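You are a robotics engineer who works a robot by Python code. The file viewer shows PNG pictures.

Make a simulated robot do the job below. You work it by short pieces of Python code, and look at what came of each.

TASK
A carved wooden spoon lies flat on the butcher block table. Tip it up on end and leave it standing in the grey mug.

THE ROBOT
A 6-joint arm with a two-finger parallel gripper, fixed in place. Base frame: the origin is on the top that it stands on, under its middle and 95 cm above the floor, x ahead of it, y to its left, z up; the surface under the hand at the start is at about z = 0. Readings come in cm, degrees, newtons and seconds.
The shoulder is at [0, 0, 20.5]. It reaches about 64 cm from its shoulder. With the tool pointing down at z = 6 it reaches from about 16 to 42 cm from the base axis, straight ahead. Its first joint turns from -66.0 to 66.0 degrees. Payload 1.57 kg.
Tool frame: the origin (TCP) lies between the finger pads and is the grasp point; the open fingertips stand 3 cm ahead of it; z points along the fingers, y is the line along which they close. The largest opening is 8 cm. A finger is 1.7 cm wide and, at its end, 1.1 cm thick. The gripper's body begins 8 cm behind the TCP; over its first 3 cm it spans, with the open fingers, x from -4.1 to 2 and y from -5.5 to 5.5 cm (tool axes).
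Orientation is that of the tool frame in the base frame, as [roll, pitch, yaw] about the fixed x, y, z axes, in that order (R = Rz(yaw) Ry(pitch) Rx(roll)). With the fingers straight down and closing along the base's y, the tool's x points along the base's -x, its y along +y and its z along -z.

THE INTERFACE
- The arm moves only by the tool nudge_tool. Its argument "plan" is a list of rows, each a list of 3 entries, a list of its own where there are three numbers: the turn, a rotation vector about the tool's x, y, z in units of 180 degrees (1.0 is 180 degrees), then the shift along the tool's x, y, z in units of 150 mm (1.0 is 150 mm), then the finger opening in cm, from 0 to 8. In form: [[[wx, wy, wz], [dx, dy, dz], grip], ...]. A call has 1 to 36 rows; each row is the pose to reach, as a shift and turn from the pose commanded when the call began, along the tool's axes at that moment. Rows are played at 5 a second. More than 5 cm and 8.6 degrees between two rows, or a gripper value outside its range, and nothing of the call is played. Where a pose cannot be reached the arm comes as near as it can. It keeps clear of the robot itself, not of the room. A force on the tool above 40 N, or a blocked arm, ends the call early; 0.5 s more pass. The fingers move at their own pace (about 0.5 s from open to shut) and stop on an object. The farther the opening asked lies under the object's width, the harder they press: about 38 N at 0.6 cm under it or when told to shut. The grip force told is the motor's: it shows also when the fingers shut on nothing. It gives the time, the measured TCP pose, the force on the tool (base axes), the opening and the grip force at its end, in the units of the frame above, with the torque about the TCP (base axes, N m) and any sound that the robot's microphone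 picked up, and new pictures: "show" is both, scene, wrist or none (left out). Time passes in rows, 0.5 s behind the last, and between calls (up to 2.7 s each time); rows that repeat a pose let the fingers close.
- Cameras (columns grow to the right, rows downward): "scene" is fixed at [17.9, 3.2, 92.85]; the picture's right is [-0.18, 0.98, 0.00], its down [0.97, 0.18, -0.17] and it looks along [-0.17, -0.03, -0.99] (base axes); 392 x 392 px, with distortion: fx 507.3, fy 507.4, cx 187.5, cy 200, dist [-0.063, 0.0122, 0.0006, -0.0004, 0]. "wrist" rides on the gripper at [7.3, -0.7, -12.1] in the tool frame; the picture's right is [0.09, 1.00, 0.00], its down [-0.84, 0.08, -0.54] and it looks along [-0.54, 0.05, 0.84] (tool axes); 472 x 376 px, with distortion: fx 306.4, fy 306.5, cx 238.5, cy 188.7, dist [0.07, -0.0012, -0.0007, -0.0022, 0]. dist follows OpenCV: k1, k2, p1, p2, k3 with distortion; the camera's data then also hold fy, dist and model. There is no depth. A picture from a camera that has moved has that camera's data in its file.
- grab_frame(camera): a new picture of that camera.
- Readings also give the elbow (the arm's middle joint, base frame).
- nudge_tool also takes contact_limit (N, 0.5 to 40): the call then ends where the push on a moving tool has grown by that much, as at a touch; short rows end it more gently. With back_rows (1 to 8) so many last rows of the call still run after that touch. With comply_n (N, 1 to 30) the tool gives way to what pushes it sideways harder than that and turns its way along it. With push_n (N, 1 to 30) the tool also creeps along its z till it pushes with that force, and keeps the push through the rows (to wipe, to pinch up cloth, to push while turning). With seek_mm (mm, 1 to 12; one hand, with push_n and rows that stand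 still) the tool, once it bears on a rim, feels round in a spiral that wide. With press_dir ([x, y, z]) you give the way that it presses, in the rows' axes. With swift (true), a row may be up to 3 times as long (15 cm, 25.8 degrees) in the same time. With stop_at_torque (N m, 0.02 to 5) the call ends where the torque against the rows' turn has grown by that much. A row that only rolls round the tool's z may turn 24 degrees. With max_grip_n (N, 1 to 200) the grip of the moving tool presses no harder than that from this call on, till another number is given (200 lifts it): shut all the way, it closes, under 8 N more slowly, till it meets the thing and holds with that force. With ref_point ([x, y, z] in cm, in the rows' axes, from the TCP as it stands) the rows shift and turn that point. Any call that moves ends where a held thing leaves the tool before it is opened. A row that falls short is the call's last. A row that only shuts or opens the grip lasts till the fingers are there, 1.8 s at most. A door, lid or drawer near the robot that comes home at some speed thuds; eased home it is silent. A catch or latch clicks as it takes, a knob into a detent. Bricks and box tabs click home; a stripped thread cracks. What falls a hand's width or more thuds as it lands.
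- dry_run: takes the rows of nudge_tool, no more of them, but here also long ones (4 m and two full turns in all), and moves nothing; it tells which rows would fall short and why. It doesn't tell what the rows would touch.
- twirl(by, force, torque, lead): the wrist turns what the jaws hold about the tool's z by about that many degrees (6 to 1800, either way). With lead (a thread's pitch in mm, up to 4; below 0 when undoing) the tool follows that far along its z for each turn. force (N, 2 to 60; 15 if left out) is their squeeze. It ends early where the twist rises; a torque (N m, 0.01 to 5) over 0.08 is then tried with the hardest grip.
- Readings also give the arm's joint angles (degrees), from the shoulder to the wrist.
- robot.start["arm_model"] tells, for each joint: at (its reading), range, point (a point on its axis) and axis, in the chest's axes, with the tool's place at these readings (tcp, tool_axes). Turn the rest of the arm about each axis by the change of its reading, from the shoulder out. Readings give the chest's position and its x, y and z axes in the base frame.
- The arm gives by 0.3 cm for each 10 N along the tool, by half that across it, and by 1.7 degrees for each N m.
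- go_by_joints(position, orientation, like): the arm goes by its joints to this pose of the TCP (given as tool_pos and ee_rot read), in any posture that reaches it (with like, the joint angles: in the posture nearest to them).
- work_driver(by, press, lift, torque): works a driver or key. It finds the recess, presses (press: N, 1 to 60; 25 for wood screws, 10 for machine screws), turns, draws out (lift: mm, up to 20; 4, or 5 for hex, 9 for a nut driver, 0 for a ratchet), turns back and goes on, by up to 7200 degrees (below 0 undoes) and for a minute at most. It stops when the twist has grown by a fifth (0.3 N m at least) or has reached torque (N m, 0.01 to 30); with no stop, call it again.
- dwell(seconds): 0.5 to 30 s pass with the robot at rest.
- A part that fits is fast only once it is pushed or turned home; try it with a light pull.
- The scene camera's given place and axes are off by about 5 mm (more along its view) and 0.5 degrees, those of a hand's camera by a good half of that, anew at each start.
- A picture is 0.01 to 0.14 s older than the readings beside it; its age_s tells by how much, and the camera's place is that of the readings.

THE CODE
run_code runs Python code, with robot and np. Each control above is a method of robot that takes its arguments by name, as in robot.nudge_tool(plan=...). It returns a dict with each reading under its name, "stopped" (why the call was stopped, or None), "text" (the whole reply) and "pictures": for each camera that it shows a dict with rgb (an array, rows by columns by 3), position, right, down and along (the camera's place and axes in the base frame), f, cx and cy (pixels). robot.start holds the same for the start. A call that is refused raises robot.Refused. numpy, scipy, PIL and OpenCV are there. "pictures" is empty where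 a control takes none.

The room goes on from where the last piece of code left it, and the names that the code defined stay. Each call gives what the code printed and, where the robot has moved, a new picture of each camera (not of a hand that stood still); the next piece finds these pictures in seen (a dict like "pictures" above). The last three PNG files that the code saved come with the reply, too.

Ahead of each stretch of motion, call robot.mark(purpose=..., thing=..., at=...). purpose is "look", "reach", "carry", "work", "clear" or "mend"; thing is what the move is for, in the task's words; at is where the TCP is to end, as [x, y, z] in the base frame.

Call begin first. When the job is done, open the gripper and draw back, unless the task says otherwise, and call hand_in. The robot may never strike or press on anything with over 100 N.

Request:
begin()

```text
The code runs in /workdir/runs/start0.
time_s: 0.0
tool_pos: [19.11, -1.72, 26.81]
ee_rot: [-180.0, 0.0, 180.0]
force: [1.0, 0.8, -0.1]
wrist_torque: [0.0, -0.01, 0.02]
opening: 8.01
grasp_force: 0.0
joint angles: [-7.5, -6.3, 0.0, 88.4, 0.0, 97.8, 7.5]
elbow: [-0.24, 0.09, 43.28]
chest position: [-0.01, 0.02, 20.52]
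chest axes: [[1.0, 0.0, 0.0], [0.0, 1.0, 0.0], [0.0, 0.0, 1.0]]
at 0 s; pictures: scene, wrist
```

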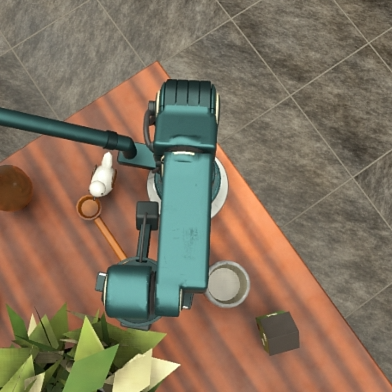

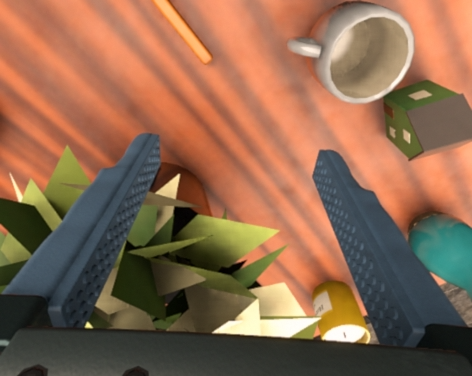

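```python
import json
from PIL import Image
s=robot.start
for k,v in s.items():
    if k=='pictures':
        for c,p in v.items():
            print(c,{a:(b if a!='rgb' else b.shape) for a,b in p.items()})
    else: print(k,v)
P0=s['pictures']
Image.fromarray(P0['scene']['rgb']).resize((1176,1176),Image.LANCZOS).save('scene0.png')
Image.fromarray(P0['wrist']['rgb']).resize((1416,1128),Image.LANCZOS).save('wrist0.png')
```

```text
stopped None
text time_s: 0.0
tool_pos: [19.11, -1.72, 26.81]
ee_rot: [-180.0, 0.0, 180.0]
force: [1.0, 0.8, -0.1]
wrist_torque: [0.0, -0.01, 0.02]
opening: 8.01
grasp_force: 0.0
joint angles: [-7.5, -6.3, 0.0, 88.4, 0.0, 97.8, 7.5]
elbow: [-0.24, 0.09, 43.28]
chest position: [-0.01, 0.02, 20.52]
chest axes: [[1.0, 0.0, 0.0], [0.0, 1.0, 0.0], [0.0, 0.0, 1.0]]
time_s 0.0
tool_pos [19.11, -1.72, 26.81]
ee_rot [-180.0, 0.0, 180.0]
force [1.0, 0.8, -0.1]
wrist_torque [0.0, -0.01, 0.02]
opening 8.01
grasp_force 0.0
joint angles [-7.5, -6.3, 0.0, 88.4, 0.0, 97.8, 7.5]
elbow [-0.24, 0.09, 43.28]
chest position [-0.01, 0.02, 20.52]
chest axes [[1.0, 0.0, 0.0], [0.0, 1.0, 0.0], [0.0, 0.0, 1.0]]
scene {'position': array([17.9 ,  3.2 , 92.85]), 'right': array([-0.1788,  0.9839,  0.    ]), 'down': array([ 0.9693,  0.1762, -0.1716]), 'along': array([-0.1688, -0.0307, -0.9852]), 'f': 507.3, 'cx': 187.5, 'cy': 200.0, 'fy': 507.4, 'dist': array([-0.063 ,  0.0122,  0.0006, -0.0004,  0.    ]), 'model': 'radial', 'age_s': 0.1, 'rgb': (392, 392, 3)}
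wrist {'position': array([11.82, -2.46, 38.93]), 'right': array([-9.160e-02,  9.958e-01,  4.000e-04]), 'down': array([0.8368, 0.0768, 0.5422]), 'along': array([ 0.5399,  0.0499, -0.8402]), 'f': 306.4, 'cx': 238.5, 'cy': 188.7, 'fy': 306.5, 'dist': array([ 0.07  , -0.0012, -0.0007, -0.0022,  0.    ]), 'model': 'radial', 'age_s': 0.055, 'rgb': (376, 472, 3)}
arm_model {'at': [-7.49, -6.27, 0.0, 88.42, -0.01, 97.84, 7.49], 'range': [[-64.0, 64.0], [-84.0, 118.0], [0.0, 0.0], [2.0, 147.0], [-164.0, 164.0], [-115.0, 115.0], [-172.0, 172.0]], 'point': [[0.0, 0.0, -10.5], [0.0, 0.0, 0.0], [-0.74, -0.1, 6.76], [-0.14, -0.02, 22.8], [5.61, 0.74, 25.97], [19.04, -1.57, 27.77], [19.04, -1.57, 21.87]], 'axis': [[0.0, 0.0, -1.0], [-0.1303, 0.9915, 0.0], [0.0, 0.0, 0.0], [-0.1303, 0.9915, 0.0], [0.9822, 0.1291, 0.1366], [-0.1303, 0.9915, -0.0002], [0.0001, -0.0001, -1.0]], 'slides': [False, False, False, False, False, False, False], 'tcp': [19.04, -1.58, 6.37], 'tool_axes': [[-1.0, 0.0001, -0.0001], [0.0001, 1.0, -0.0001], [0.0001, -0.0001, -1.0]]}
at 0 s; pictures: scene0.png, wrist0.png
```

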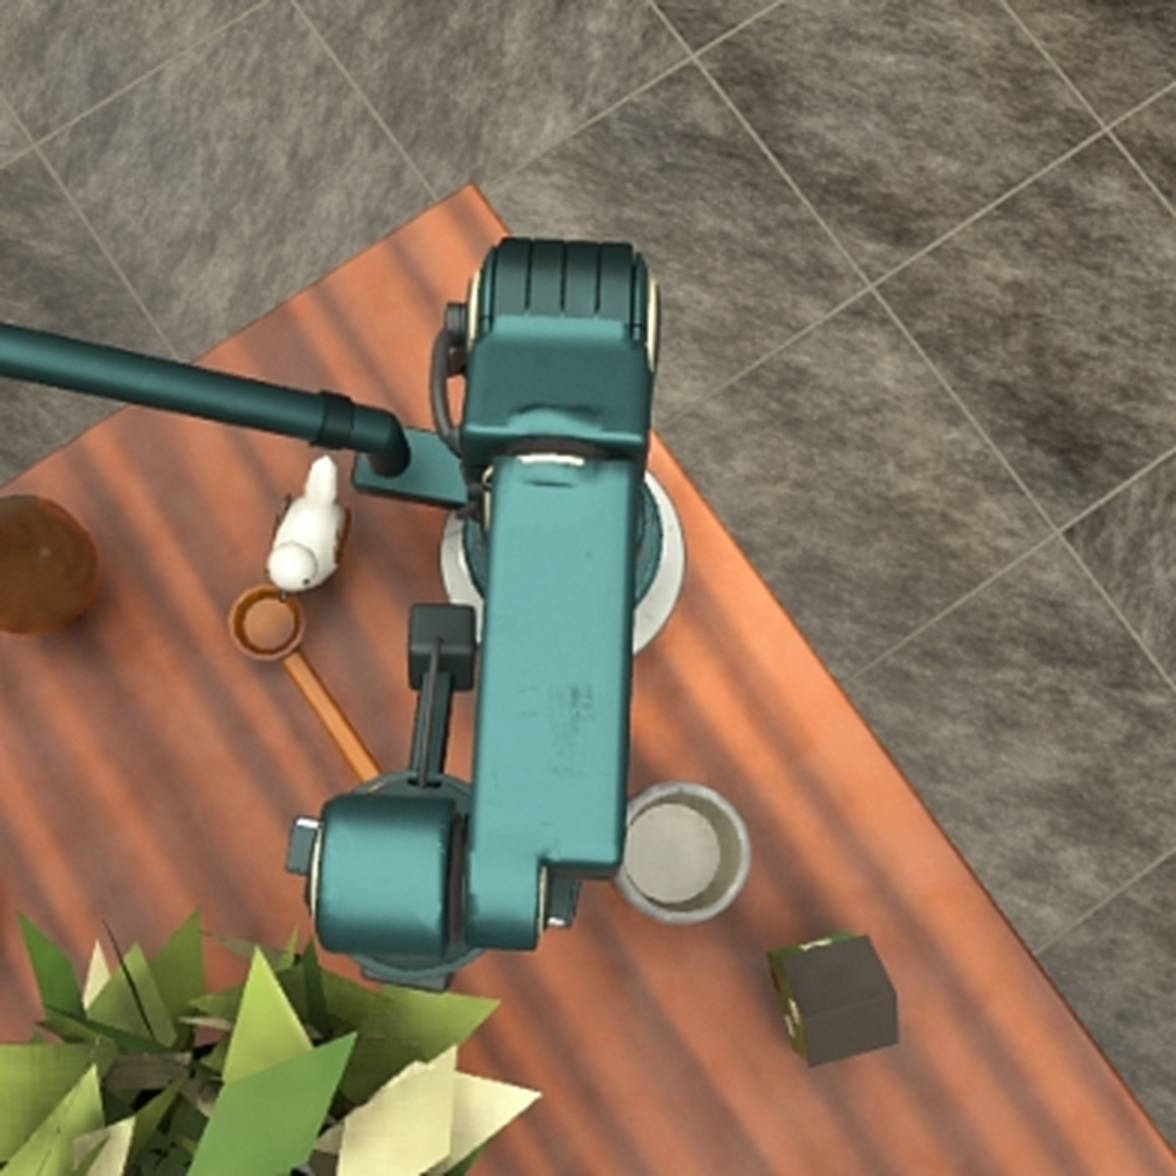

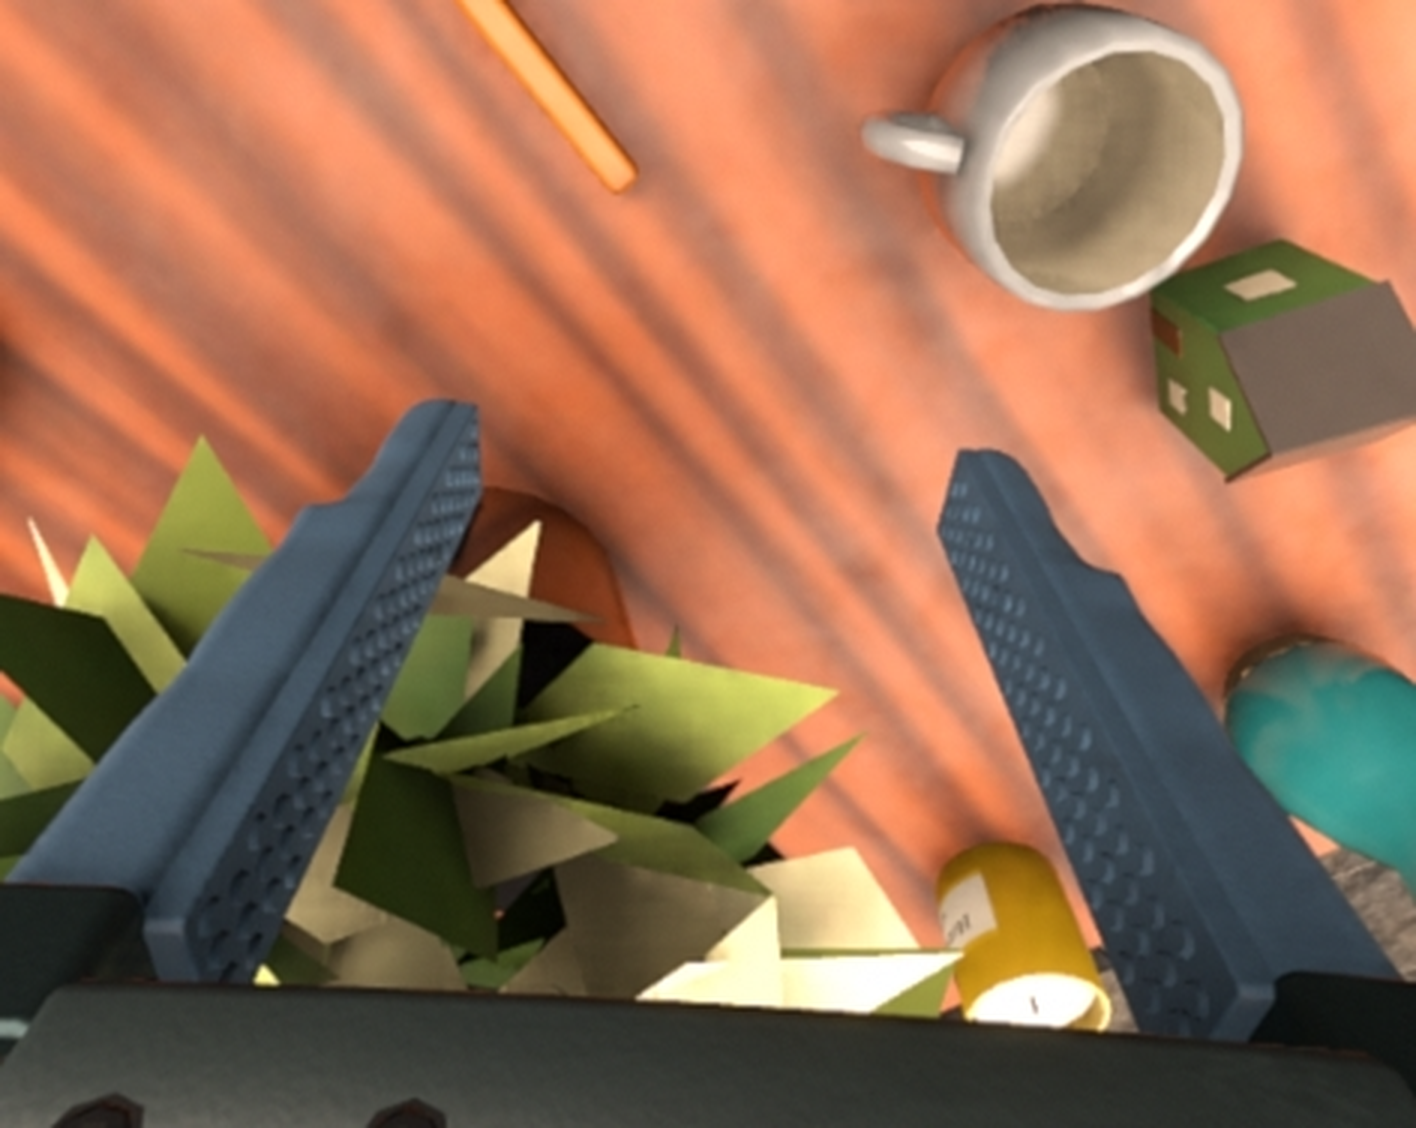

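```python
import cv2
from scipy.spatial.transform import Rotation as Rot
np.set_printoptions(precision=2,suppress=True)
def K(p): return np.array([[p['f'],0,p['cx']],[0,p.get('fy',p['f']),p['cy']],[0,0,1]])
def ray(p,u,v):
    n=cv2.undistortPoints(np.array([[[u,v]]],float),K(p),np.array(p['dist'],float))[0,0]
    d=n[0]*np.array(p['right'])+n[1]*np.array(p['down'])+np.array(p['along'])
    return np.array(p['position'],float),d/np.linalg.norm(d)
def onz(p,u,v,z):
    o,d=ray(p,u,v); return o+d*(z-o[2])/d[2]
def proj(p,X):
    X=np.atleast_2d(np.array(X,float))-np.array(p['position'])
    C=X@np.array([p['right'],p['down'],p['along']]).T
    return cv2.projectPoints(C,np.zeros(3),np.zeros(3),K(p),np.array(p['dist'],float))[0][:,0]
def tri(obs):
    A=np.zeros((3,3));b=np.zeros(3);rs=[ray(*o) for o in obs]
    for o,d in rs:
        M=np.eye(3)-np.outer(d,d);A+=M;b+=M@o
    X=np.linalg.solve(A,b)
    return X,[np.linalg.norm(np.cross(X-o,d)) for o,d in rs]
def crop(p,u0,v0,u1,v1,k,name):
    Image.fromarray(p['rgb'][v0:v1,u0:u1]).resize(((u1-u0)*k,(v1-v0)*k),Image.BICUBIC).save(name)
S=P0['scene'];W=P0['wrist']
f3=lambda a:(a+0.5)/3-0.5
print('bowl',onz(S,f3(266),f3(624),2))
print('neck',onz(S,f3(290),f3(660),1), 'vis end',onz(S,f3(371),f3(778),1))
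print('handle end',onz(W,f3(627),f3(183),0.7),onz(W,f3(483),f3(0),0.7))
for z in (6,8,9,10,11,12):
    print(z,'mug rim S',onz(S,f3(680),f3(852),z),np.linalg.norm(onz(S,f3(680),f3(782),z)-onz(S,f3(680),f3(923),z)),'W',onz(W,f3(1105),f3(170),z),np.linalg.norm(onz(W,f3(970),f3(190),z)-onz(W,f3(1243),f3(145),z)))
print('bird',onz(S,f3(293),f3(565),5),onz(S,f3(325),f3(460),3))
print('post',onz(S,f3(390),f3(460),1))
crop(S,60,140,150,280,8,'a.png');crop(S,190,240,310,370,8,'b.png');crop(W,270,0,430,120,8,'c.png')
```

```text
bowl [  6.94 -17.11   2.  ]
neck [  8.73 -15.41   1.  ] vis end [14.86 -9.12  1.  ]
handle end [19.15 -5.23  0.7 ] [ 13.86 -10.36   0.7 ]
6 mug rim S [15.98  9.53  6.  ] 7.8716101783328885 W [16.41 10.78  6.  ] 8.545520000613468
8 mug rim S [16.03  9.39  8.  ] 7.6903410895975295 W [16.13  9.97  8.  ] 8.026508764621154
9 mug rim S [16.05  9.31  9.  ] 7.599706545229852 W [15.99  9.57  9.  ] 7.767003146624999
10 mug rim S [16.07  9.24 10.  ] 7.509072000862172 W [15.85  9.17 10.  ] 7.507497528628841
11 mug rim S [16.09  9.17 11.  ] 7.4184374564944955 W [15.71  8.77 11.  ] 7.247991910632683
12 mug rim S [16.11  9.09 12.  ] 7.327802912126815 W [15.57  8.37 12.  ] 6.988486292636525
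bird [  3.58 -15.61   5.  ] [ -3.49 -15.48   3.  ]
post [ -4.68 -11.9    1.  ]
at 0 s; pictures: a.png, b.png, c.png
```

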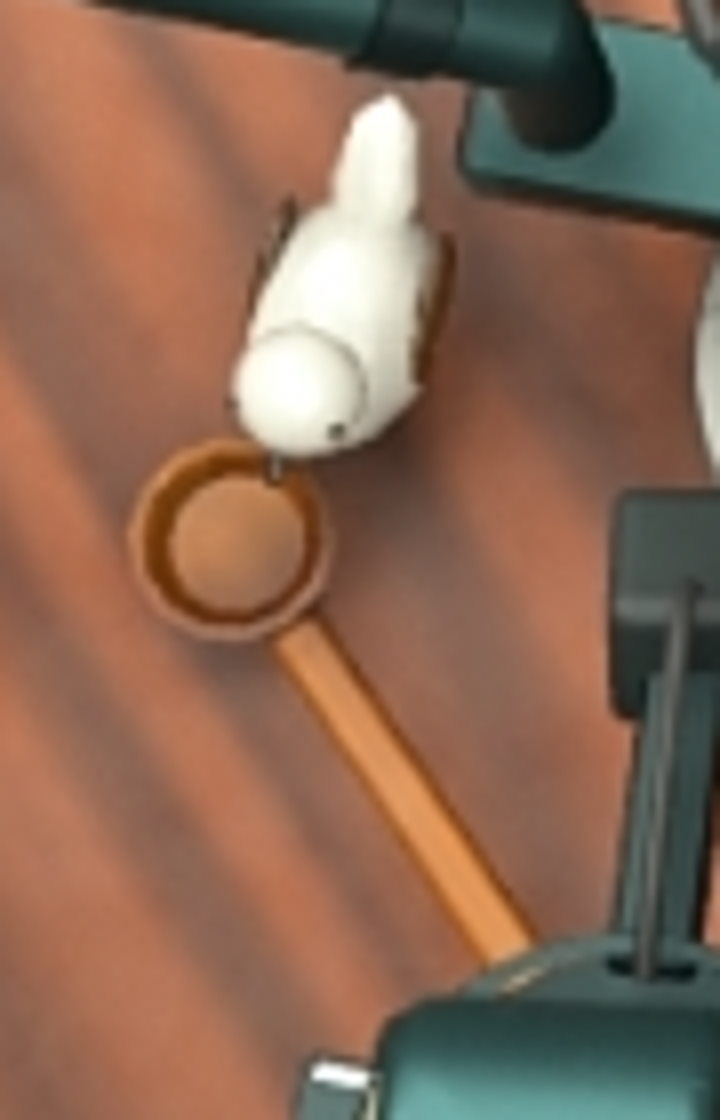

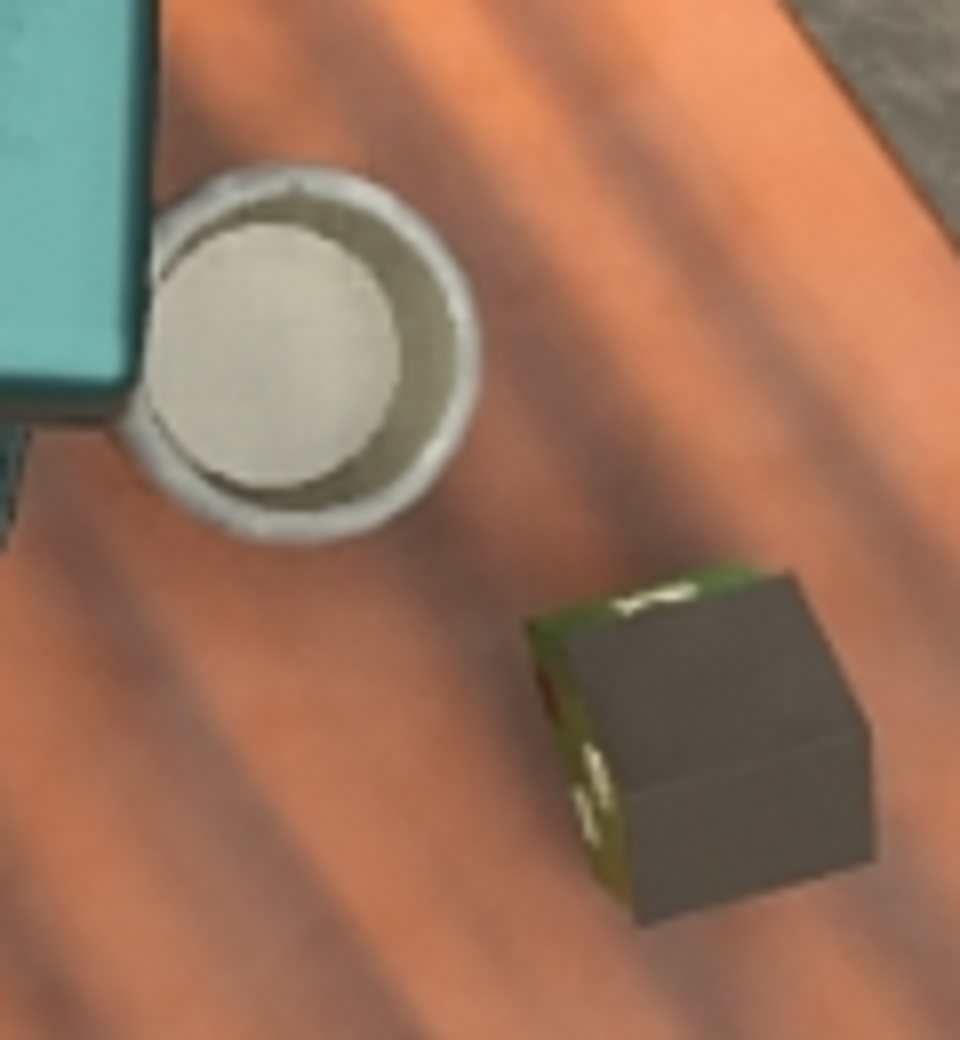

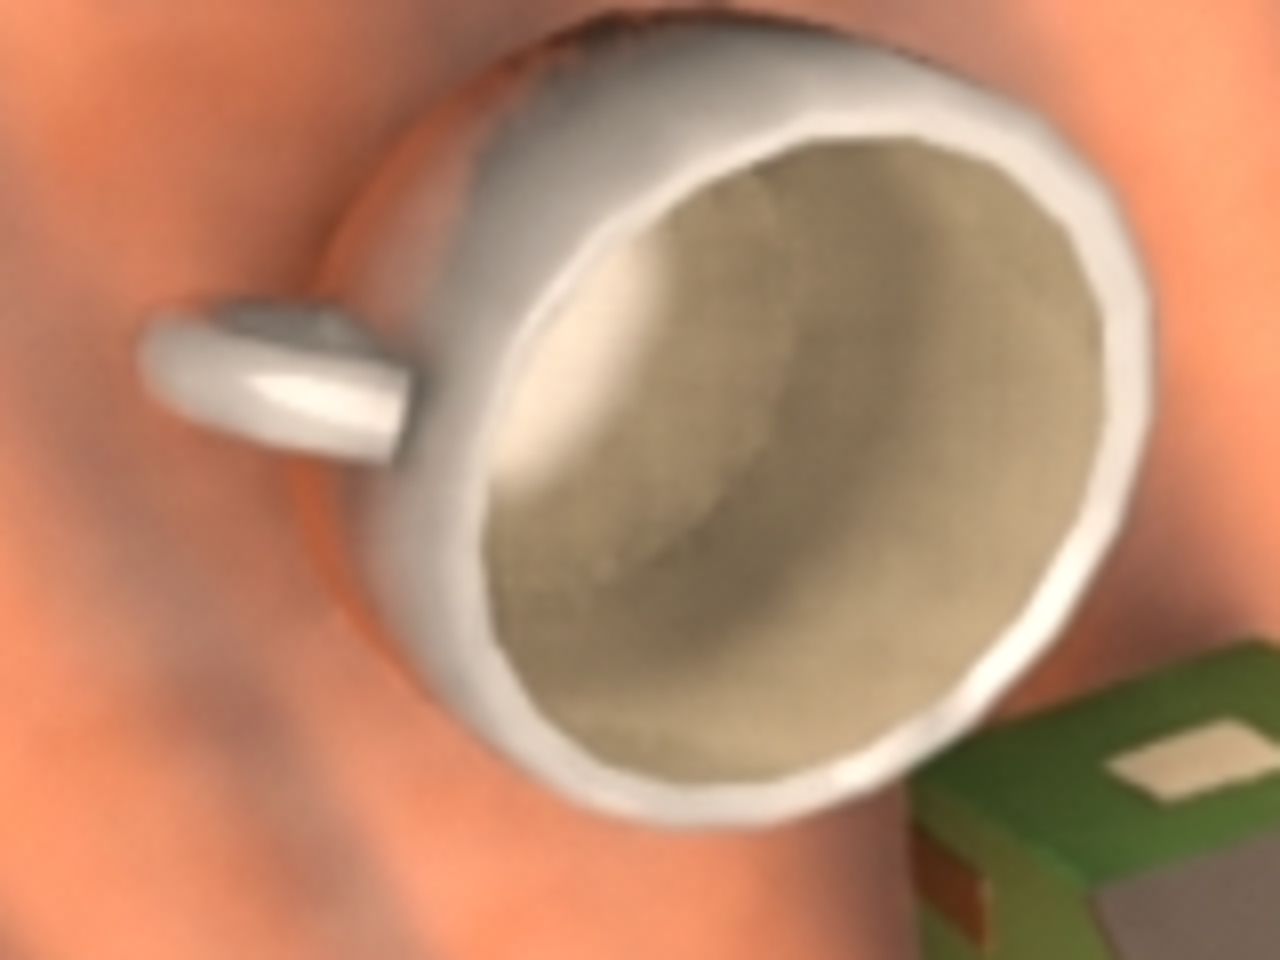

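```python
pairs=[((500,1000),(838,692)),((200,908),(203,436)),((200,932),(183,551)),((100,938),(30,518)),((135,945),(93,536)),((543,1095),(962,953)),((297,928),(540,520)),((258,947),(605,620)),((258,947),(636,706)),((357,1033),(497,960)),((455,1045),(775,897)),((310,932),(605,620)),((310,932),(636,706)),((258,947),(335,885)),((258,947),(617,836))]
for a,b in pairs:
    X,e=tri([(S,f3(a[0]),f3(a[1])),(W,f3(b[0]),f3(b[1]))]);print(a,b,X,np.round(e,2))
am=s['arm_model'];ch=np.array(s['chest position'])
IDX=[0,1,3,4,5,6]
q0=np.array(am['at'])[IDX];RNG=np.array(am['range'])[IDX];PT=np.array(am['point'])[IDX]+ch;AX=np.array(am['axis'])[IDX];AX/=np.linalg.norm(AX,axis=1)[:,None]
T0p=np.array(am['tcp'])+ch;T0R=np.array(am['tool_axes']).T
def rod(a,t):
    Kx=np.array([[0,-a[2],a[1]],[a[2],0,-a[0]],[-a[1],a[0],0]]);return np.eye(3)+np.sin(t)*Kx+(1-np.cos(t))*Kx@Kx
def fk(q,full=False):
    R=np.eye(3);t=np.zeros(3);pts=[]
    for i in range(6):
        pts.append(R@PT[i]+t)
        Ri=rod(AX[i],np.radians(q[i]-q0[i]));t=R@(PT[i]-Ri@PT[i])+t;R=R@Ri
    return (R@T0p+t,R@T0R,pts) if full else (R@T0p+t,R@T0R)
from scipy.optimize import least_squares
def ik(p,R,qi,lim=True):
    def f(q):
        a,b=fk(q);return np.r_[a-p,20*Rot.from_matrix(b@R.T).as_rotvec()]
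    r=least_squares(f,np.clip(qi,RNG[:,0]+.1,RNG[:,1]-.1),bounds=(RNG[:,0],RNG[:,1])) if lim else least_squares(f,qi,method='lm')
    return r.x,np.linalg.norm(r.fun)
B=np.array([6.94,-17.11,1.]);E=np.array([19.15,-5.23,1.]);d=(B-E)/np.linalg.norm(B-E);print(d,np.linalg.norm(B-E))
Z=np.array([0,0,1.])
def Rg(al,sg=1,d=d):
    a=np.radians(al);z=-Z*np.cos(a)+d*np.sin(a);x=sg*(d*np.cos(a)+Z*np.sin(a));return np.c_[x,np.cross(z,x),z]
for sd in (3,5):
  for al in (0,15,25,30,35,40,45):
    q,e=ik(E+d*sd+Z*1.5,Rg(al),q0,False);print(sd,al,q,round(e,2),fk(q,True)[2][4])
```

```text
(500, 1000) (838, 692) [24.2   1.38 24.07] [0.13 0.13]
(200, 908) (203, 436) [ 23.01 -14.06  17.49] [0.2 0.2]
(200, 932) (183, 551) [ 23.83 -12.93  21.38] [0.18 0.18]
(100, 938) (30, 518) [ 25.29 -18.28  18.26] [0.12 0.12]
(135, 945) (93, 536) [ 25.2  -16.37  19.01] [0.16 0.16]
(543, 1095) (962, 953) [27.34  3.9  27.79] [0.15 0.15]
(297, 928) (540, 520) [22.99 -7.06 20.32] [1.48 1.48]
(258, 947) (605, 620) [23.33 -6.49 24.54] [2.9 2.9]
(258, 947) (636, 706) [22.95 -5.79 27.62] [3.04 3.04]
(357, 1033) (497, 960) [25.97 -4.32 29.43] [0.48 0.48]
(455, 1045) (775, 897) [25.96  0.01 27.91] [0.09 0.09]
(310, 932) (605, 620) [22.52 -5.39 25.02] [1.8 1.8]
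(310, 932) (636, 706) [22.22 -4.78 27.87] [1.98 1.98]
(258, 947) (335, 885) [23.51 -7.68 29.98] [0.72 0.72]
(258, 947) (617, 836) [22.95 -5.6  30.15] [2.74 2.74]
[-0.72 -0.7   0.  ] 17.035800538865203
3 0 [ 10.74  18.35 142.03  -0.02  19.61 -54.94] 0.0 [17.   -7.32 23.9 ]
3 15 [ -0.86  23.76 137.92 -20.24  30.92 -24.82] 0.0 [20.97 -3.45 23.17]
3 25 [ -6.58  30.02 131.59 -23.16  41.02 -17.07] 0.0 [23.48 -1.01 21.89]
3 30 [ -8.91  33.64 127.92 -23.62  46.17 -14.68] 0.0 [24.66  0.15 21.03]
3 35 [-10.94  37.48 124.03 -23.78  51.32 -12.87] 0.0 [25.79  1.24 20.03]
3 40 [-12.68  41.52 119.96 -23.79  56.47 -11.5 ] 0.0 [26.85  2.28 18.89]
3 45 [-14.16  45.7  115.75 -23.75  61.6  -10.44] 0.0 [27.84  3.24 17.63]
5 0 [ 16.2   17.37 144.08  -0.02  18.55 -60.4 ] 0.0 [15.56 -8.71 23.9 ]
5 15 [  3.43  22.03 142.12 -23.91  28.16 -25.31] 0.0 [19.53 -4.85 23.17]
5 25 [ -3.06  28.1  136.59 -26.99  37.8  -16.47] 0.0 [22.04 -2.4  21.89]
5 30 [ -5.74  31.67 133.23 -27.28  42.76 -13.8 ] 0.0 [23.23 -1.25 21.03]
5 35 [ -8.07  35.5  129.61 -27.22  47.72 -11.81] 0.0 [24.36 -0.15 20.03]
5 40 [-10.07  39.53 125.79 -26.99  52.68 -10.3 ] 0.0 [25.42  0.88 18.89]
5 45 [-11.77  43.7  121.82 -26.7   57.62  -9.14] 0.0 [26.41  1.84 17.63]
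at 0 s; pictures: none, as the robot has not moved
```

```python
for z in (3,5,7,9): print('beak',z,onz(S,60+275/8-.5,140+482/8-.5,z),'head',onz(S,60+300/8-.5,140+392/8-.5,z))
for a in [(297,928),(258,947),(310,932),(340,990),(400,990)]:
    print(a,[ (onz(S,f3(a[0]),f3(a[1]),z).round(1).tolist(),(proj(W,onz(S,f3(a[0]),f3(a[1]),z))[0]*3+1).round().tolist()) for z in (12,18,24,30)])
print('pot',onz(W,f3(500),f3(487),0),onz(W,f3(570),f3(515),0),onz(W,f3(605),f3(555),0))
M=np.array([16.0,9.3,0.7]);L=19.35
def place(az,lean,sd,al=0,up=0):
    h=np.array([np.cos(np.radians(az)),np.sin(np.radians(az)),0]);l=np.radians(lean)
    dd=-(Z*np.cos(l)+h*np.sin(l)); n=h*np.cos(l)-Z*np.sin(l)
    a=np.radians(al);z=n*np.cos(a)+dd*np.sin(a);x=dd*np.cos(a)-n*np.sin(a)
    R=np.c_[x,np.cross(z,x),z];return M+Z*up-dd*(L-sd)-2.3*z,R
for az in (80,90,100,110):
  for lean,up in ((15,0),(15,11),(5,11)):
    p,R=place(az,lean,5.5,0,up)
    for qi in ([20,10,140,80,80,-30],[20,10,140,-100,-80,150]):
        q,e=ik(p,R,np.array(qi,float),False);print(az,lean,up,p,q,round(e,2),fk(q,True)[2][4])
```

```text
beak 3 [  5.47 -16.2    3.  ] head [  3.35 -16.08   3.  ]
beak 5 [  5.75 -15.77   5.  ] head [  3.68 -15.65   5.  ]
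beak 7 [  6.03 -15.34   7.  ] head [  4.   -15.22   7.  ]
beak 9 [  6.3  -14.91   9.  ] head [  4.32 -14.79   9.  ]
(297, 928) [([23.6, -9.9, 12.0], [440.0, 394.0]), ([23.2, -8.9, 18.0], [419.0, 473.0]), ([22.7, -8.0, 24.0], [385.0, 598.0]), ([22.3, -7.0, 30.0], [320.0, 827.0])]
(258, 947) [([24.9, -11.7, 12.0], [384.0, 428.0]), ([24.4, -10.6, 18.0], [356.0, 510.0]), ([23.9, -9.5, 24.0], [311.0, 639.0]), ([23.3, -8.4, 30.0], [226.0, 873.0])]
(310, 932) [([23.7, -9.2, 12.0], [464.0, 398.0]), ([23.2, -8.3, 18.0], [446.0, 478.0]), ([22.8, -7.4, 24.0], [417.0, 603.0]), ([22.4, -6.4, 30.0], [362.0, 832.0])]
(340, 990) [([26.3, -7.1, 12.0], [536.0, 479.0]), ([25.6, -6.3, 18.0], [527.0, 564.0]), ([25.0, -5.5, 24.0], [514.0, 696.0]), ([24.4, -4.8, 30.0], [488.0, 930.0])]
(400, 990) [([25.7, -4.0, 12.0], [630.0, 472.0]), ([25.1, -3.5, 18.0], [634.0, 556.0]), ([24.5, -2.9, 24.0], [639.0, 686.0]), ([24.0, -2.4, 30.0], [647.0, 919.0])]
pot [ 33.27 -10.79   0.  ] [34.49 -7.5   0.  ] [36.63 -5.75  0.  ]
80 15 0 [16.24 10.64 14.67] [  31.6    28.45  138.68   65.75   80.03 -167.86] 0.0 [12.64 -9.71 20.21]
80 15 0 [16.24 10.64 14.67] [  45.86   25.56  159.66 -124.59  -71.99   -4.45] 0.0 [12.64 -9.71 20.21]
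80 15 11 [16.24 10.64 25.67] [  31.48   -4.03  128.78   65.25   98.22 -129.43] 0.0 [12.64 -9.71 31.21]
80 15 11 [16.24 10.64 25.67] [  46.66   -6.59  149.57 -128.49  -98.1    29.2 ] 0.0 [12.64 -9.71 31.21]
80 5 11 [15.81  8.23 25.7 ] [  40.59    7.81  129.77   63.2   106.12 -142.81] 0.0 [ 12.1  -12.76  27.56]
80 5 11 [15.81  8.23 25.7 ] [  55.83    5.44  149.59 -134.6  -102.86   17.55] 0.0 [ 12.1  -12.76  27.57]
90 15 0 [16.   10.66 14.67] [  26.07   30.58  130.29   60.75   83.94 -162.79] 0.0 [ 15.99 -10.01  20.21]
90 15 0 [16.   10.66 14.67] [  40.05   28.23  150.35 -130.33  -75.92    1.12] 0.0 [ 15.99 -10.01  20.21]
90 15 11 [16.   10.66 25.67] [  26.36    2.86  121.22   62.28  102.12 -130.62] 0.0 [ 15.99 -10.01  31.21]
90 15 11 [16.   10.66 25.67] [  40.23    0.63  141.53 -131.45 -100.28   28.42] 0.0 [ 15.99 -10.01  31.21]
90 5 11 [16.    8.22 25.7 ] [  33.96   13.81  120.83   61.26  109.56 -141.22] 0.0 [ 15.99 -13.1   27.56]
90 5 11 [16.    8.22 25.7 ] [  47.39   11.74  140.49 -135.62 -105.35   19.09] 0.0 [ 15.99 -13.1   27.57]
100 15 0 [15.76 10.64 14.67] [  20.74   33.28  122.09   56.15   88.31 -159.  ] 0.0 [19.34 -9.72 20.21]
100 15 0 [15.76 10.64 14.67] [  34.36   31.3   141.11 -135.54  -80.37    5.5 ] 0.0 [19.34 -9.72 20.21]
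100 15 11 [15.76 10.64 25.67] [  21.25    9.04  113.47   59.43  106.46 -131.27] 0.0 [19.34 -9.72 31.21]
100 15 11 [15.76 10.64 25.67] [  34.25    7.06  133.22 -134.66 -103.4    28.07] 0.0 [19.34 -9.72 31.21]
100 5 11 [16.19  8.23 25.7 ] [  27.72   19.42  111.76   59.35  113.66 -139.46] 0.0 [ 19.88 -12.76  27.56]
100 5 11 [16.19  8.23 25.7 ] [  39.96   17.56  131.15 -137.4  -108.77   20.66] 0.0 [ 19.88 -12.76  27.57]
110 15 0 [15.53 10.58 14.67] [  15.52   36.29  114.06   51.92   93.02 -156.22] 0.0 [22.6  -8.85 20.21]
110 15 0 [15.53 10.58 14.67] [  28.78   34.58  132.   -140.3   -85.24    8.83] 0.0 [22.6  -8.85 20.21]
110 15 11 [15.53 10.58 25.67] [  16.17   14.71  105.64   56.73  111.17 -131.67] 0.0 [22.6  -8.85 31.21]
110 15 11 [15.53 10.58 25.67] [  28.52   12.91  124.78 -137.95 -107.21   27.82] 0.0 [22.6  -8.85 31.21]
110 5 11 [16.37  8.28 25.7 ] [  21.75   24.76  102.6    57.59  118.31 -137.66] 0.0 [ 23.65 -11.75  27.56]
110 5 11 [16.37  8.28 25.7 ] [  33.14   23.05  121.67 -139.55 -112.91   22.09] 0.0 [ 23.65 -11.75  27.57]
at 0 s; pictures: none, as the robot has not moved
```

```python
from scipy.interpolate import CubicSpline, PchipInterpolator
from scipy.spatial.transform import Slerp
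import itertools
def box(a,b,n=4): return np.array(list(itertools.product(*[np.linspace(x,y,n) for x,y in zip(a,b)])))
th=np.linspace(0,2*np.pi,16,endpoint=False)
def cyl(r,z0,z1): return np.vstack([np.c_[r*np.cos(th),r*np.sin(th),np.full(16,z)] for z in np.linspace(z0,z1,3)])
HAND=np.vstack([box([-4.1,-5.5,-11],[2,5.5,-8]),cyl(4.0,-16,-11),cyl(3.1,-24,-16),box([5.5,-2.2,-15],[9.8,1,-11]),box([-1,-3,-8],[1,3,3])])
def forearm(q):
    p,R,pts=fk(q,True);R4=np.eye(3)
    for i in range(4): R4=R4@rod(AX[i],np.radians(q[i]-q0[i]))
    a=R4@AX[3];l=R4@AX[4];u=np.cross(a,l)
    bx=np.vstack([box([-14,1.8,-2.5],[0,6.3,2.5]),box([0,1.8,-2.3],[2.3,4.1,2.3],2)])
    return pts[4]+bx@np.array([a,l,u])
sil=np.array([(0,990),(20,912),(105,920),(200,908),(297,928),(312,932),(322,975),(400,988),(500,1000),(543,1095),(470,1175),(470,1500),(0,1500)],np.float32)/3
def margin(X):
    uv=proj(S,X);dep=(X-S['position'])@S['along']
    m=np.array([-cv2.pointPolygonTest(sil,(float(u),float(v)),True) for u,v in uv])*dep/507
    return m.min()
def check(poses,qs,every=1):
    q=np.array(qs,float)
    for i,(p,R) in enumerate(poses):
        qn,e=ik(p,R,q,False);dq=np.abs(qn-q).max();q=qn
        H=p+HAND@R.T
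        if i%every==0 or i==len(poses)-1: print(i,p,q.round(0),'dq %.0f lim %.1f plant hand %.1f arm %.1f'%(dq,np.minimum(q-RNG[:,0],RNG[:,1]-q).min(),margin(H),margin(forearm(q))))
    return q
def pose_of(r): return np.array(r['tool_pos']),Rot.from_euler('xyz',r['ee_rot'],degrees=True).as_matrix()
def qof(r): return np.array(r['joint angles'])[IDX]
def rows(poses,grips,cur):
    p0,R0=cur;grips=np.broadcast_to(grips,len(poses))
    return [[(Rot.from_matrix(R0.T@R).as_rotvec()/np.pi).tolist(),(R0.T@(p-p0)/15).tolist(),float(g)] for (p,R),g in zip(poses,grips)]
cur=pose_of(s)
G=E+d*5.5;G[2]=9.0;print(G)
n=12;ss=lambda t:t*t*(3-2*t)
tt=ss(np.linspace(0,1,n+1)[1:])
c0=cur[0];c1=np.array([14.5,-4.5,25]);c2=np.array([14.3,-9.0,18]);c3=G
bez=lambda t,a,b,c,e:(1-t)**3*a+3*t*(1-t)**2*b+3*t*t*(1-t)*c+t**3*e
sl=Slerp([0,1],Rot.from_matrix([cur[1],Rg(0)]))
path1=[(bez(t,c0,c1,c2,c3),sl(t).as_matrix()) for t in tt]
check([cur]+path1+[(np.r_[G[:2],3.25],Rg(0))],qof(s))
plan1=rows(path1,8-3.5*tt,cur)
print(robot.dry_run(plan=plan1)['text'])
for az in (80,85,90):
  for lean,up in ((15,0),(15,5),(15,11),(20,0)):
    print(az,lean,up,end=' ');check([place(az,lean,5.5,0,up)],[26,20,130,60,84,-150])
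```

```text
[15.21 -9.07  9.  ]
0 [19.11 -1.72 26.81] [-7. -6. 88. -0. 98.  7.] dq 1 lim 17.4 plant hand -1.5 arm 0.8
1 [18.84 -1.89 26.7 ] [-7. -7. 90. -0. 97.  6.] dq 1 lim 17.7 plant hand -1.3 arm 1.1
2 [18.16 -2.36 26.32] [-5. -9. 92. -0. 96.  2.] dq 4 lim 18.8 plant hand -0.8 arm 1.9
3 [17.26 -3.13 25.59] [ -3. -11.  97.  -0.  94.  -4.] dq 6 lim 20.8 plant hand -0.1 arm 2.8
4 [16.36 -4.12 24.41] [  0. -13. 102.  -0.  91. -12.] dq 8 lim 24.1 plant hand 0.5 arm 2.8
5 [15.6  -5.26 22.73] [  4. -15. 108.  -0.  86. -21.] dq 9 lim 28.8 plant hand 0.9 arm 3.1
6 [15.09 -6.41 20.6 ] [  9. -15. 115.  -0.  80. -31.] dq 10 lim 32.2 plant hand 1.2 arm 3.4
7 [14.83 -7.44 18.14] [ 13. -14. 121.  -0.  72. -40.] dq 9 lim 25.9 plant hand 1.4 arm 3.2
8 [14.78 -8.23 15.54] [ 15. -11. 127.  -0.  64. -48.] dq 8 lim 20.3 plant hand 1.4 arm 3.0
9 [14.88 -8.73 13.06] [ 17.  -7. 131.  -0.  56. -54.] dq 8 lim 15.7 plant hand 1.3 arm 2.9
10 [15.03 -8.98 10.97] [ 18.  -4. 135.  -0.  49. -59.] dq 7 lim 12.3 plant hand 1.2 arm 2.9
11 [15.16 -9.06  9.53] [ 18.  -1. 137.  -0.  44. -61.] dq 5 lim 10.3 plant hand 1.1 arm 2.9
12 [15.21 -9.07  9.  ] [ 18.   1. 137.  -0.  42. -62.] dq 2 lim 9.6 plant hand 1.1 arm 2.9
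13 [15.21 -9.07  3.25] [ 18.  15. 144.  -0.  21. -62.] dq 21 lim 3.0 plant hand 1.5 arm 3.9
every row is in reach
80 15 0 0 [16.24 10.64 14.67] [  32.   28.  139.   66.   80. -168.] dq 18 lim 4.1 plant hand 4.3 arm 3.9
80 15 5 0 [16.24 10.64 19.67] [  31.   11.  137.   64.   88. -150.] dq 9 lim 10.2 plant hand 3.8 arm 4.0
80 15 11 0 [16.24 10.64 25.67] [  31.   -4.  129.   65.   98. -129.] dq 24 lim 16.8 plant hand 3.2 arm 4.6
80 20 0 0 [16.45 11.84 14.5 ] [  26.   22.  140.   69.   76. -163.] dq 13 lim 6.5 plant hand 4.2 arm 3.8
85 15 0 0 [16.12 10.66 14.67] [  29.   29.  134.   63.   82. -165.] dq 15 lim 6.9 plant hand 3.7 arm 2.5
85 15 5 0 [16.12 10.66 19.67] [  29.   14.  133.   62.   90. -150.] dq 6 lim 14.3 plant hand 3.2 arm 2.6
85 15 11 0 [16.12 10.66 25.67] [  29.   -0.  125.   64.  100. -130.] dq 20 lim 14.9 plant hand 2.7 arm 3.0
85 20 0 0 [16.22 11.87 14.5 ] [  24.   23.  137.   66.   77. -160.] dq 10 lim 10.5 plant hand 3.7 arm 2.4
90 15 0 0 [16.   10.66 14.67] [  26.   31.  130.   61.   84. -163.] dq 13 lim 9.2 plant hand 3.0 arm 0.7
90 15 5 0 [16.   10.66 19.67] [  26.   16.  129.   60.   92. -149.] dq 8 lim 18.4 plant hand 2.6 arm 1.1
90 15 11 0 [16.   10.66 25.67] [  26.    3.  121.   62.  102. -131.] dq 19 lim 12.9 plant hand 2.0 arm 1.5
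90 20 0 0 [16.   11.88 14.5 ] [  21.   25.  133.   63.   79. -159.] dq 9 lim 13.4 plant hand 3.2 arm 0.7
at 0 s; pictures: scene, wrist
```

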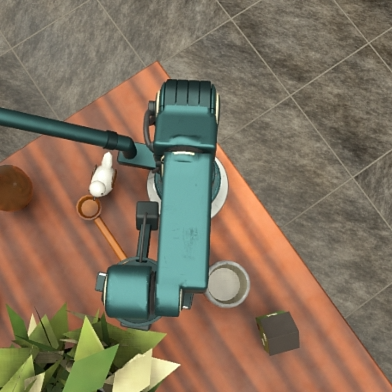

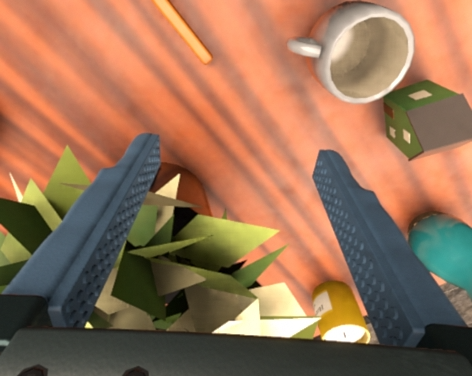

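```python
robot.mark(purpose="reach",thing="wooden spoon",at=[15.2,-9.1,3.3])
r=robot.nudge_tool(plan=plan1,show='both');print(r['text'])
cur=path1[-1]
S1=r['pictures']['scene'];W1=r['pictures']['wrist']
crop(W1,0,0,472,376,3,'a.png');crop(S1,40,130,300,360,5,'b.png')
```

```text
time_s: 2.9
tool_pos: [15.18, -8.87, 9.09]
ee_rot: [179.9, 0.3, -136.0]
force: [0.0, 0.3, -0.7]
wrist_torque: [0.0, 0.0, 0.02]
opening: 4.6
grasp_force: 0.0
joint angles: [17.4, 0.1, 0.0, 137.5, 0.5, 42.4, -61.8]
elbow: [2.29, -0.7, 43.01]
joints allow a turn about the tool's z of: [230.0, -110.0]
chest position: [-0.01, 0.02, 20.52]
chest axes: [[1.0, 0.0, 0.0], [0.0, 1.0, 0.0], [0.0, 0.0, 1.0]]
at 3 s; pictures: scene, wrist, a.png, b.png
```

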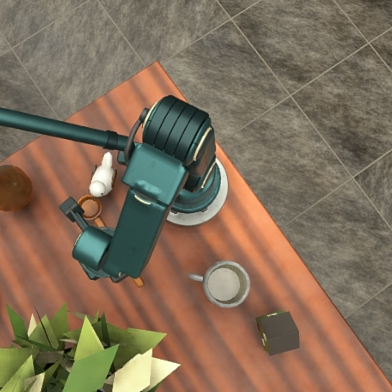

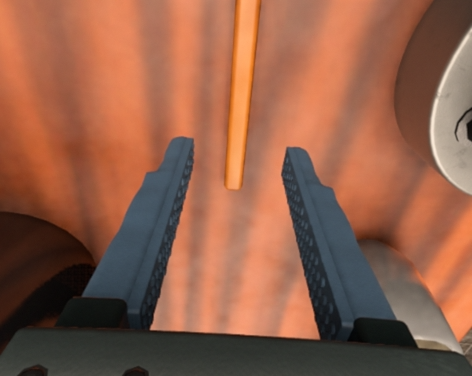

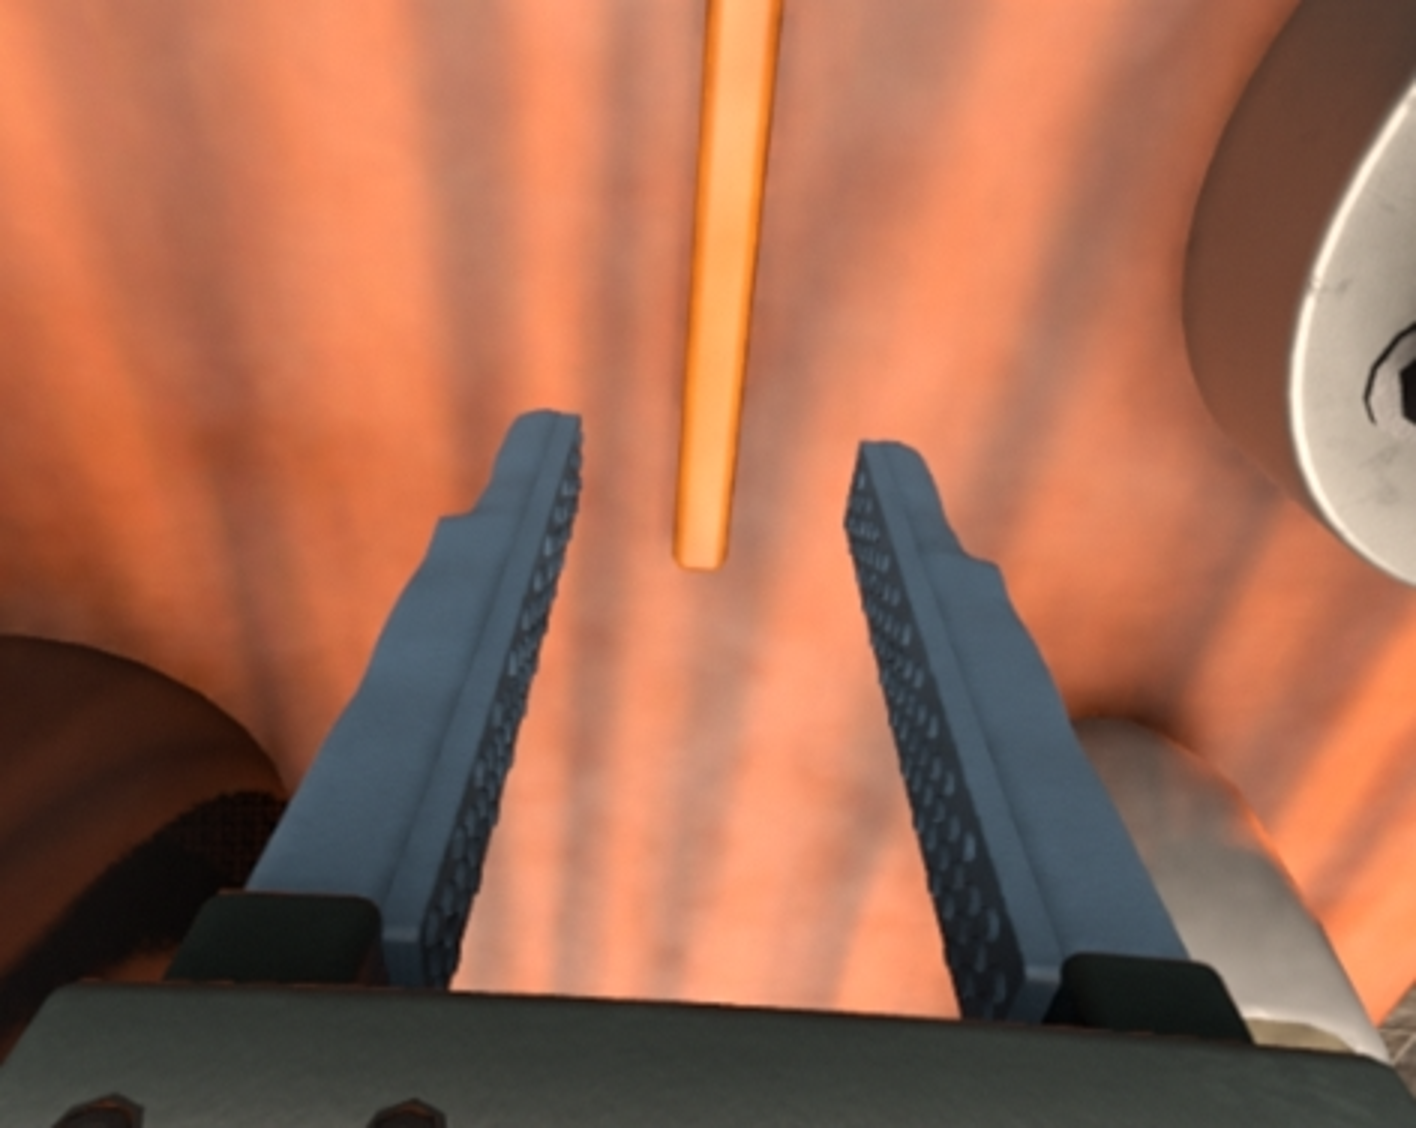

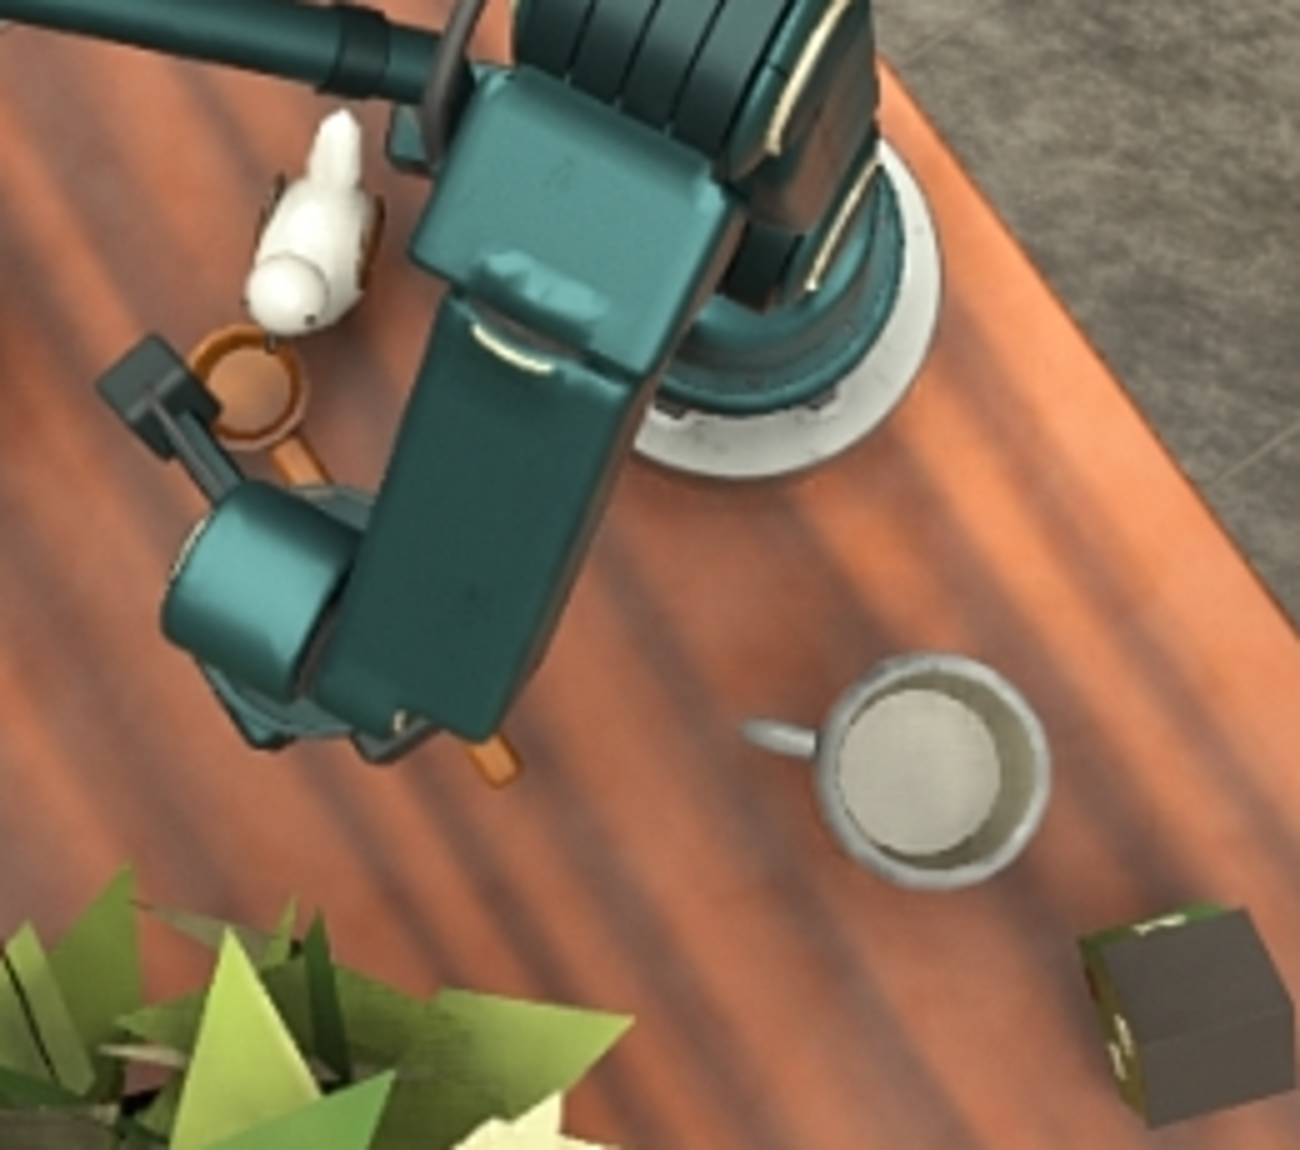

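```python
g=robot.grab_frame(camera='wrist');W1=g['pictures']['wrist'];print(g['text'])
print(tri([(W,f3(628),f3(185)),(W1,f3(699),f3(569))]))
print(tri([(W,f3(628),f3(185)),(W1,f3(699),f3(569)),(S1,40+512/5-.5,130+780/5-.5)]))
print(onz(S1,40+512/5-.5,130+780/5-.5,0.8))
def edges(p,v,u0,u1):
    a=p['rgb'][v-1:v+2,u0:u1].astype(float).mean(0);sc=(a[:,1]-a[:,2])/(a[:,1]+1)
    t=(np.median(np.r_[sc[:5],sc[-5:]])+np.percentile(sc,85))/2;i=np.where(sc>t)[0];l,h=i[0],i[-1]
    return u0+l-(sc[l]-t)/(sc[l]-sc[l-1]),u0+h+(sc[h]-t)/(sc[h]-sc[h+1])
c0s=[]
for v in (3,15,30,45):
    uc=int(161+v*0.8);e=edges(W,v,uc-18,uc+18);c0s.append(ray(W,np.mean(e),v)[1]);print(v,e)
n0=np.linalg.svd(np.array(c0s))[2][-1]
pm,Rm=pose_of(r)
for v in (3,30,60,90,120,150,180):
    uc=int(248-v*0.08);e=edges(W1,v,uc-22,uc+22);o,dd=ray(W1,np.mean(e),v)
    X=o+dd*((W['position']-o)@n0)/(dd@n0)
    Y=onz(W1,np.mean(e),v,0.8)
    print(v,np.round(e,1),X,Y,Rm.T@(Y-pm),np.linalg.norm(onz(W1,e[0],v,0.8)-onz(W1,e[1],v,0.8)).round(2))
print('tips',proj(W1,[pm+Rm@np.array([x,y,3]) for x in (.85,-.85) for y in (-2.3,2.3)])*3+1)
print('base foot',[np.linalg.norm(onz(W1,f3(u),f3(v),0)[:2]).round(2) for u,v in ((1298,0),(1230,110),(1184,280),(1215,420))], [[np.linalg.norm(onz(W1,f3(u),f3(v),z)[:2]).round(2) for u,v in ((1410,85),(1310,280),(1292,420),(1400,582))] for z in (3,4,5)])
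crop(W1,205,150,265,205,14,'a.png');crop(W,175,25,235,80,14,'b.png')
```

```text
taken
(array([19.05, -5.13,  1.47]), [np.float64(0.018252120181443083), np.float64(0.018252120181436474)])
(array([19.  , -5.03,  1.42]), [np.float64(0.12293963400733193), np.float64(0.0771159415720948), np.float64(0.1983205297241541)])
[18.89 -4.93  0.8 ]
3 (np.float64(152.31436728188552), np.float64(172.15914368229187))
15 (np.float64(161.3666977175986), np.float64(181.5369777576299))
30 (np.float64(174.08385909822056), np.float64(193.17319691562895))
45 (np.float64(186.38828208878834), np.float64(204.84193546745138))
3 [234.6 260.8] [ 10.46 -13.64   1.43] [ 10.47 -13.61   0.8 ] [ 6.73 -0.15  8.25] 1.47
30 [233.1 258. ] [ 11.36 -12.75   1.45] [ 11.39 -12.69   0.8 ] [ 5.42 -0.13  8.26] 1.46
60 [231.1 254.8] [ 12.48 -11.65   1.45] [ 12.55 -11.56   0.8 ] [ 3.8  -0.12  8.27] 1.47
90 [229.1 251.9] [ 13.72 -10.43   1.47] [ 13.83 -10.29   0.8 ] [ 2.   -0.1   8.28] 1.49
120 [227. 249.] [15.11 -9.06  1.5 ] [15.28 -8.86  0.8 ] [-0.03 -0.07  8.29] 1.52
150 [225.2 245.7] [16.66 -7.52  1.53] [16.9  -7.25  0.8 ] [-2.32 -0.05  8.3 ] 1.5
180 [223.3 242.7] [18.41 -5.79  1.58] [18.74 -5.43  0.8 ] [-4.9  -0.01  8.32] 1.52
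tips [[592.76 407.79]
 [851.17 430.8 ]
 [591.04 493.11]
 [835.45 513.63]]
base foot [np.float64(7.14), np.float64(7.09), np.float64(7.02), np.float64(7.22)] [[np.float64(5.99), np.float64(6.01), np.float64(6.49), np.float64(8.01)], [np.float64(6.63), np.float64(6.6), np.float64(6.8), np.float64(7.58)], [np.float64(7.28), np.float64(7.2), np.float64(7.2), np.float64(7.28)]]
at 3 s; pictures: a.png, b.png
```

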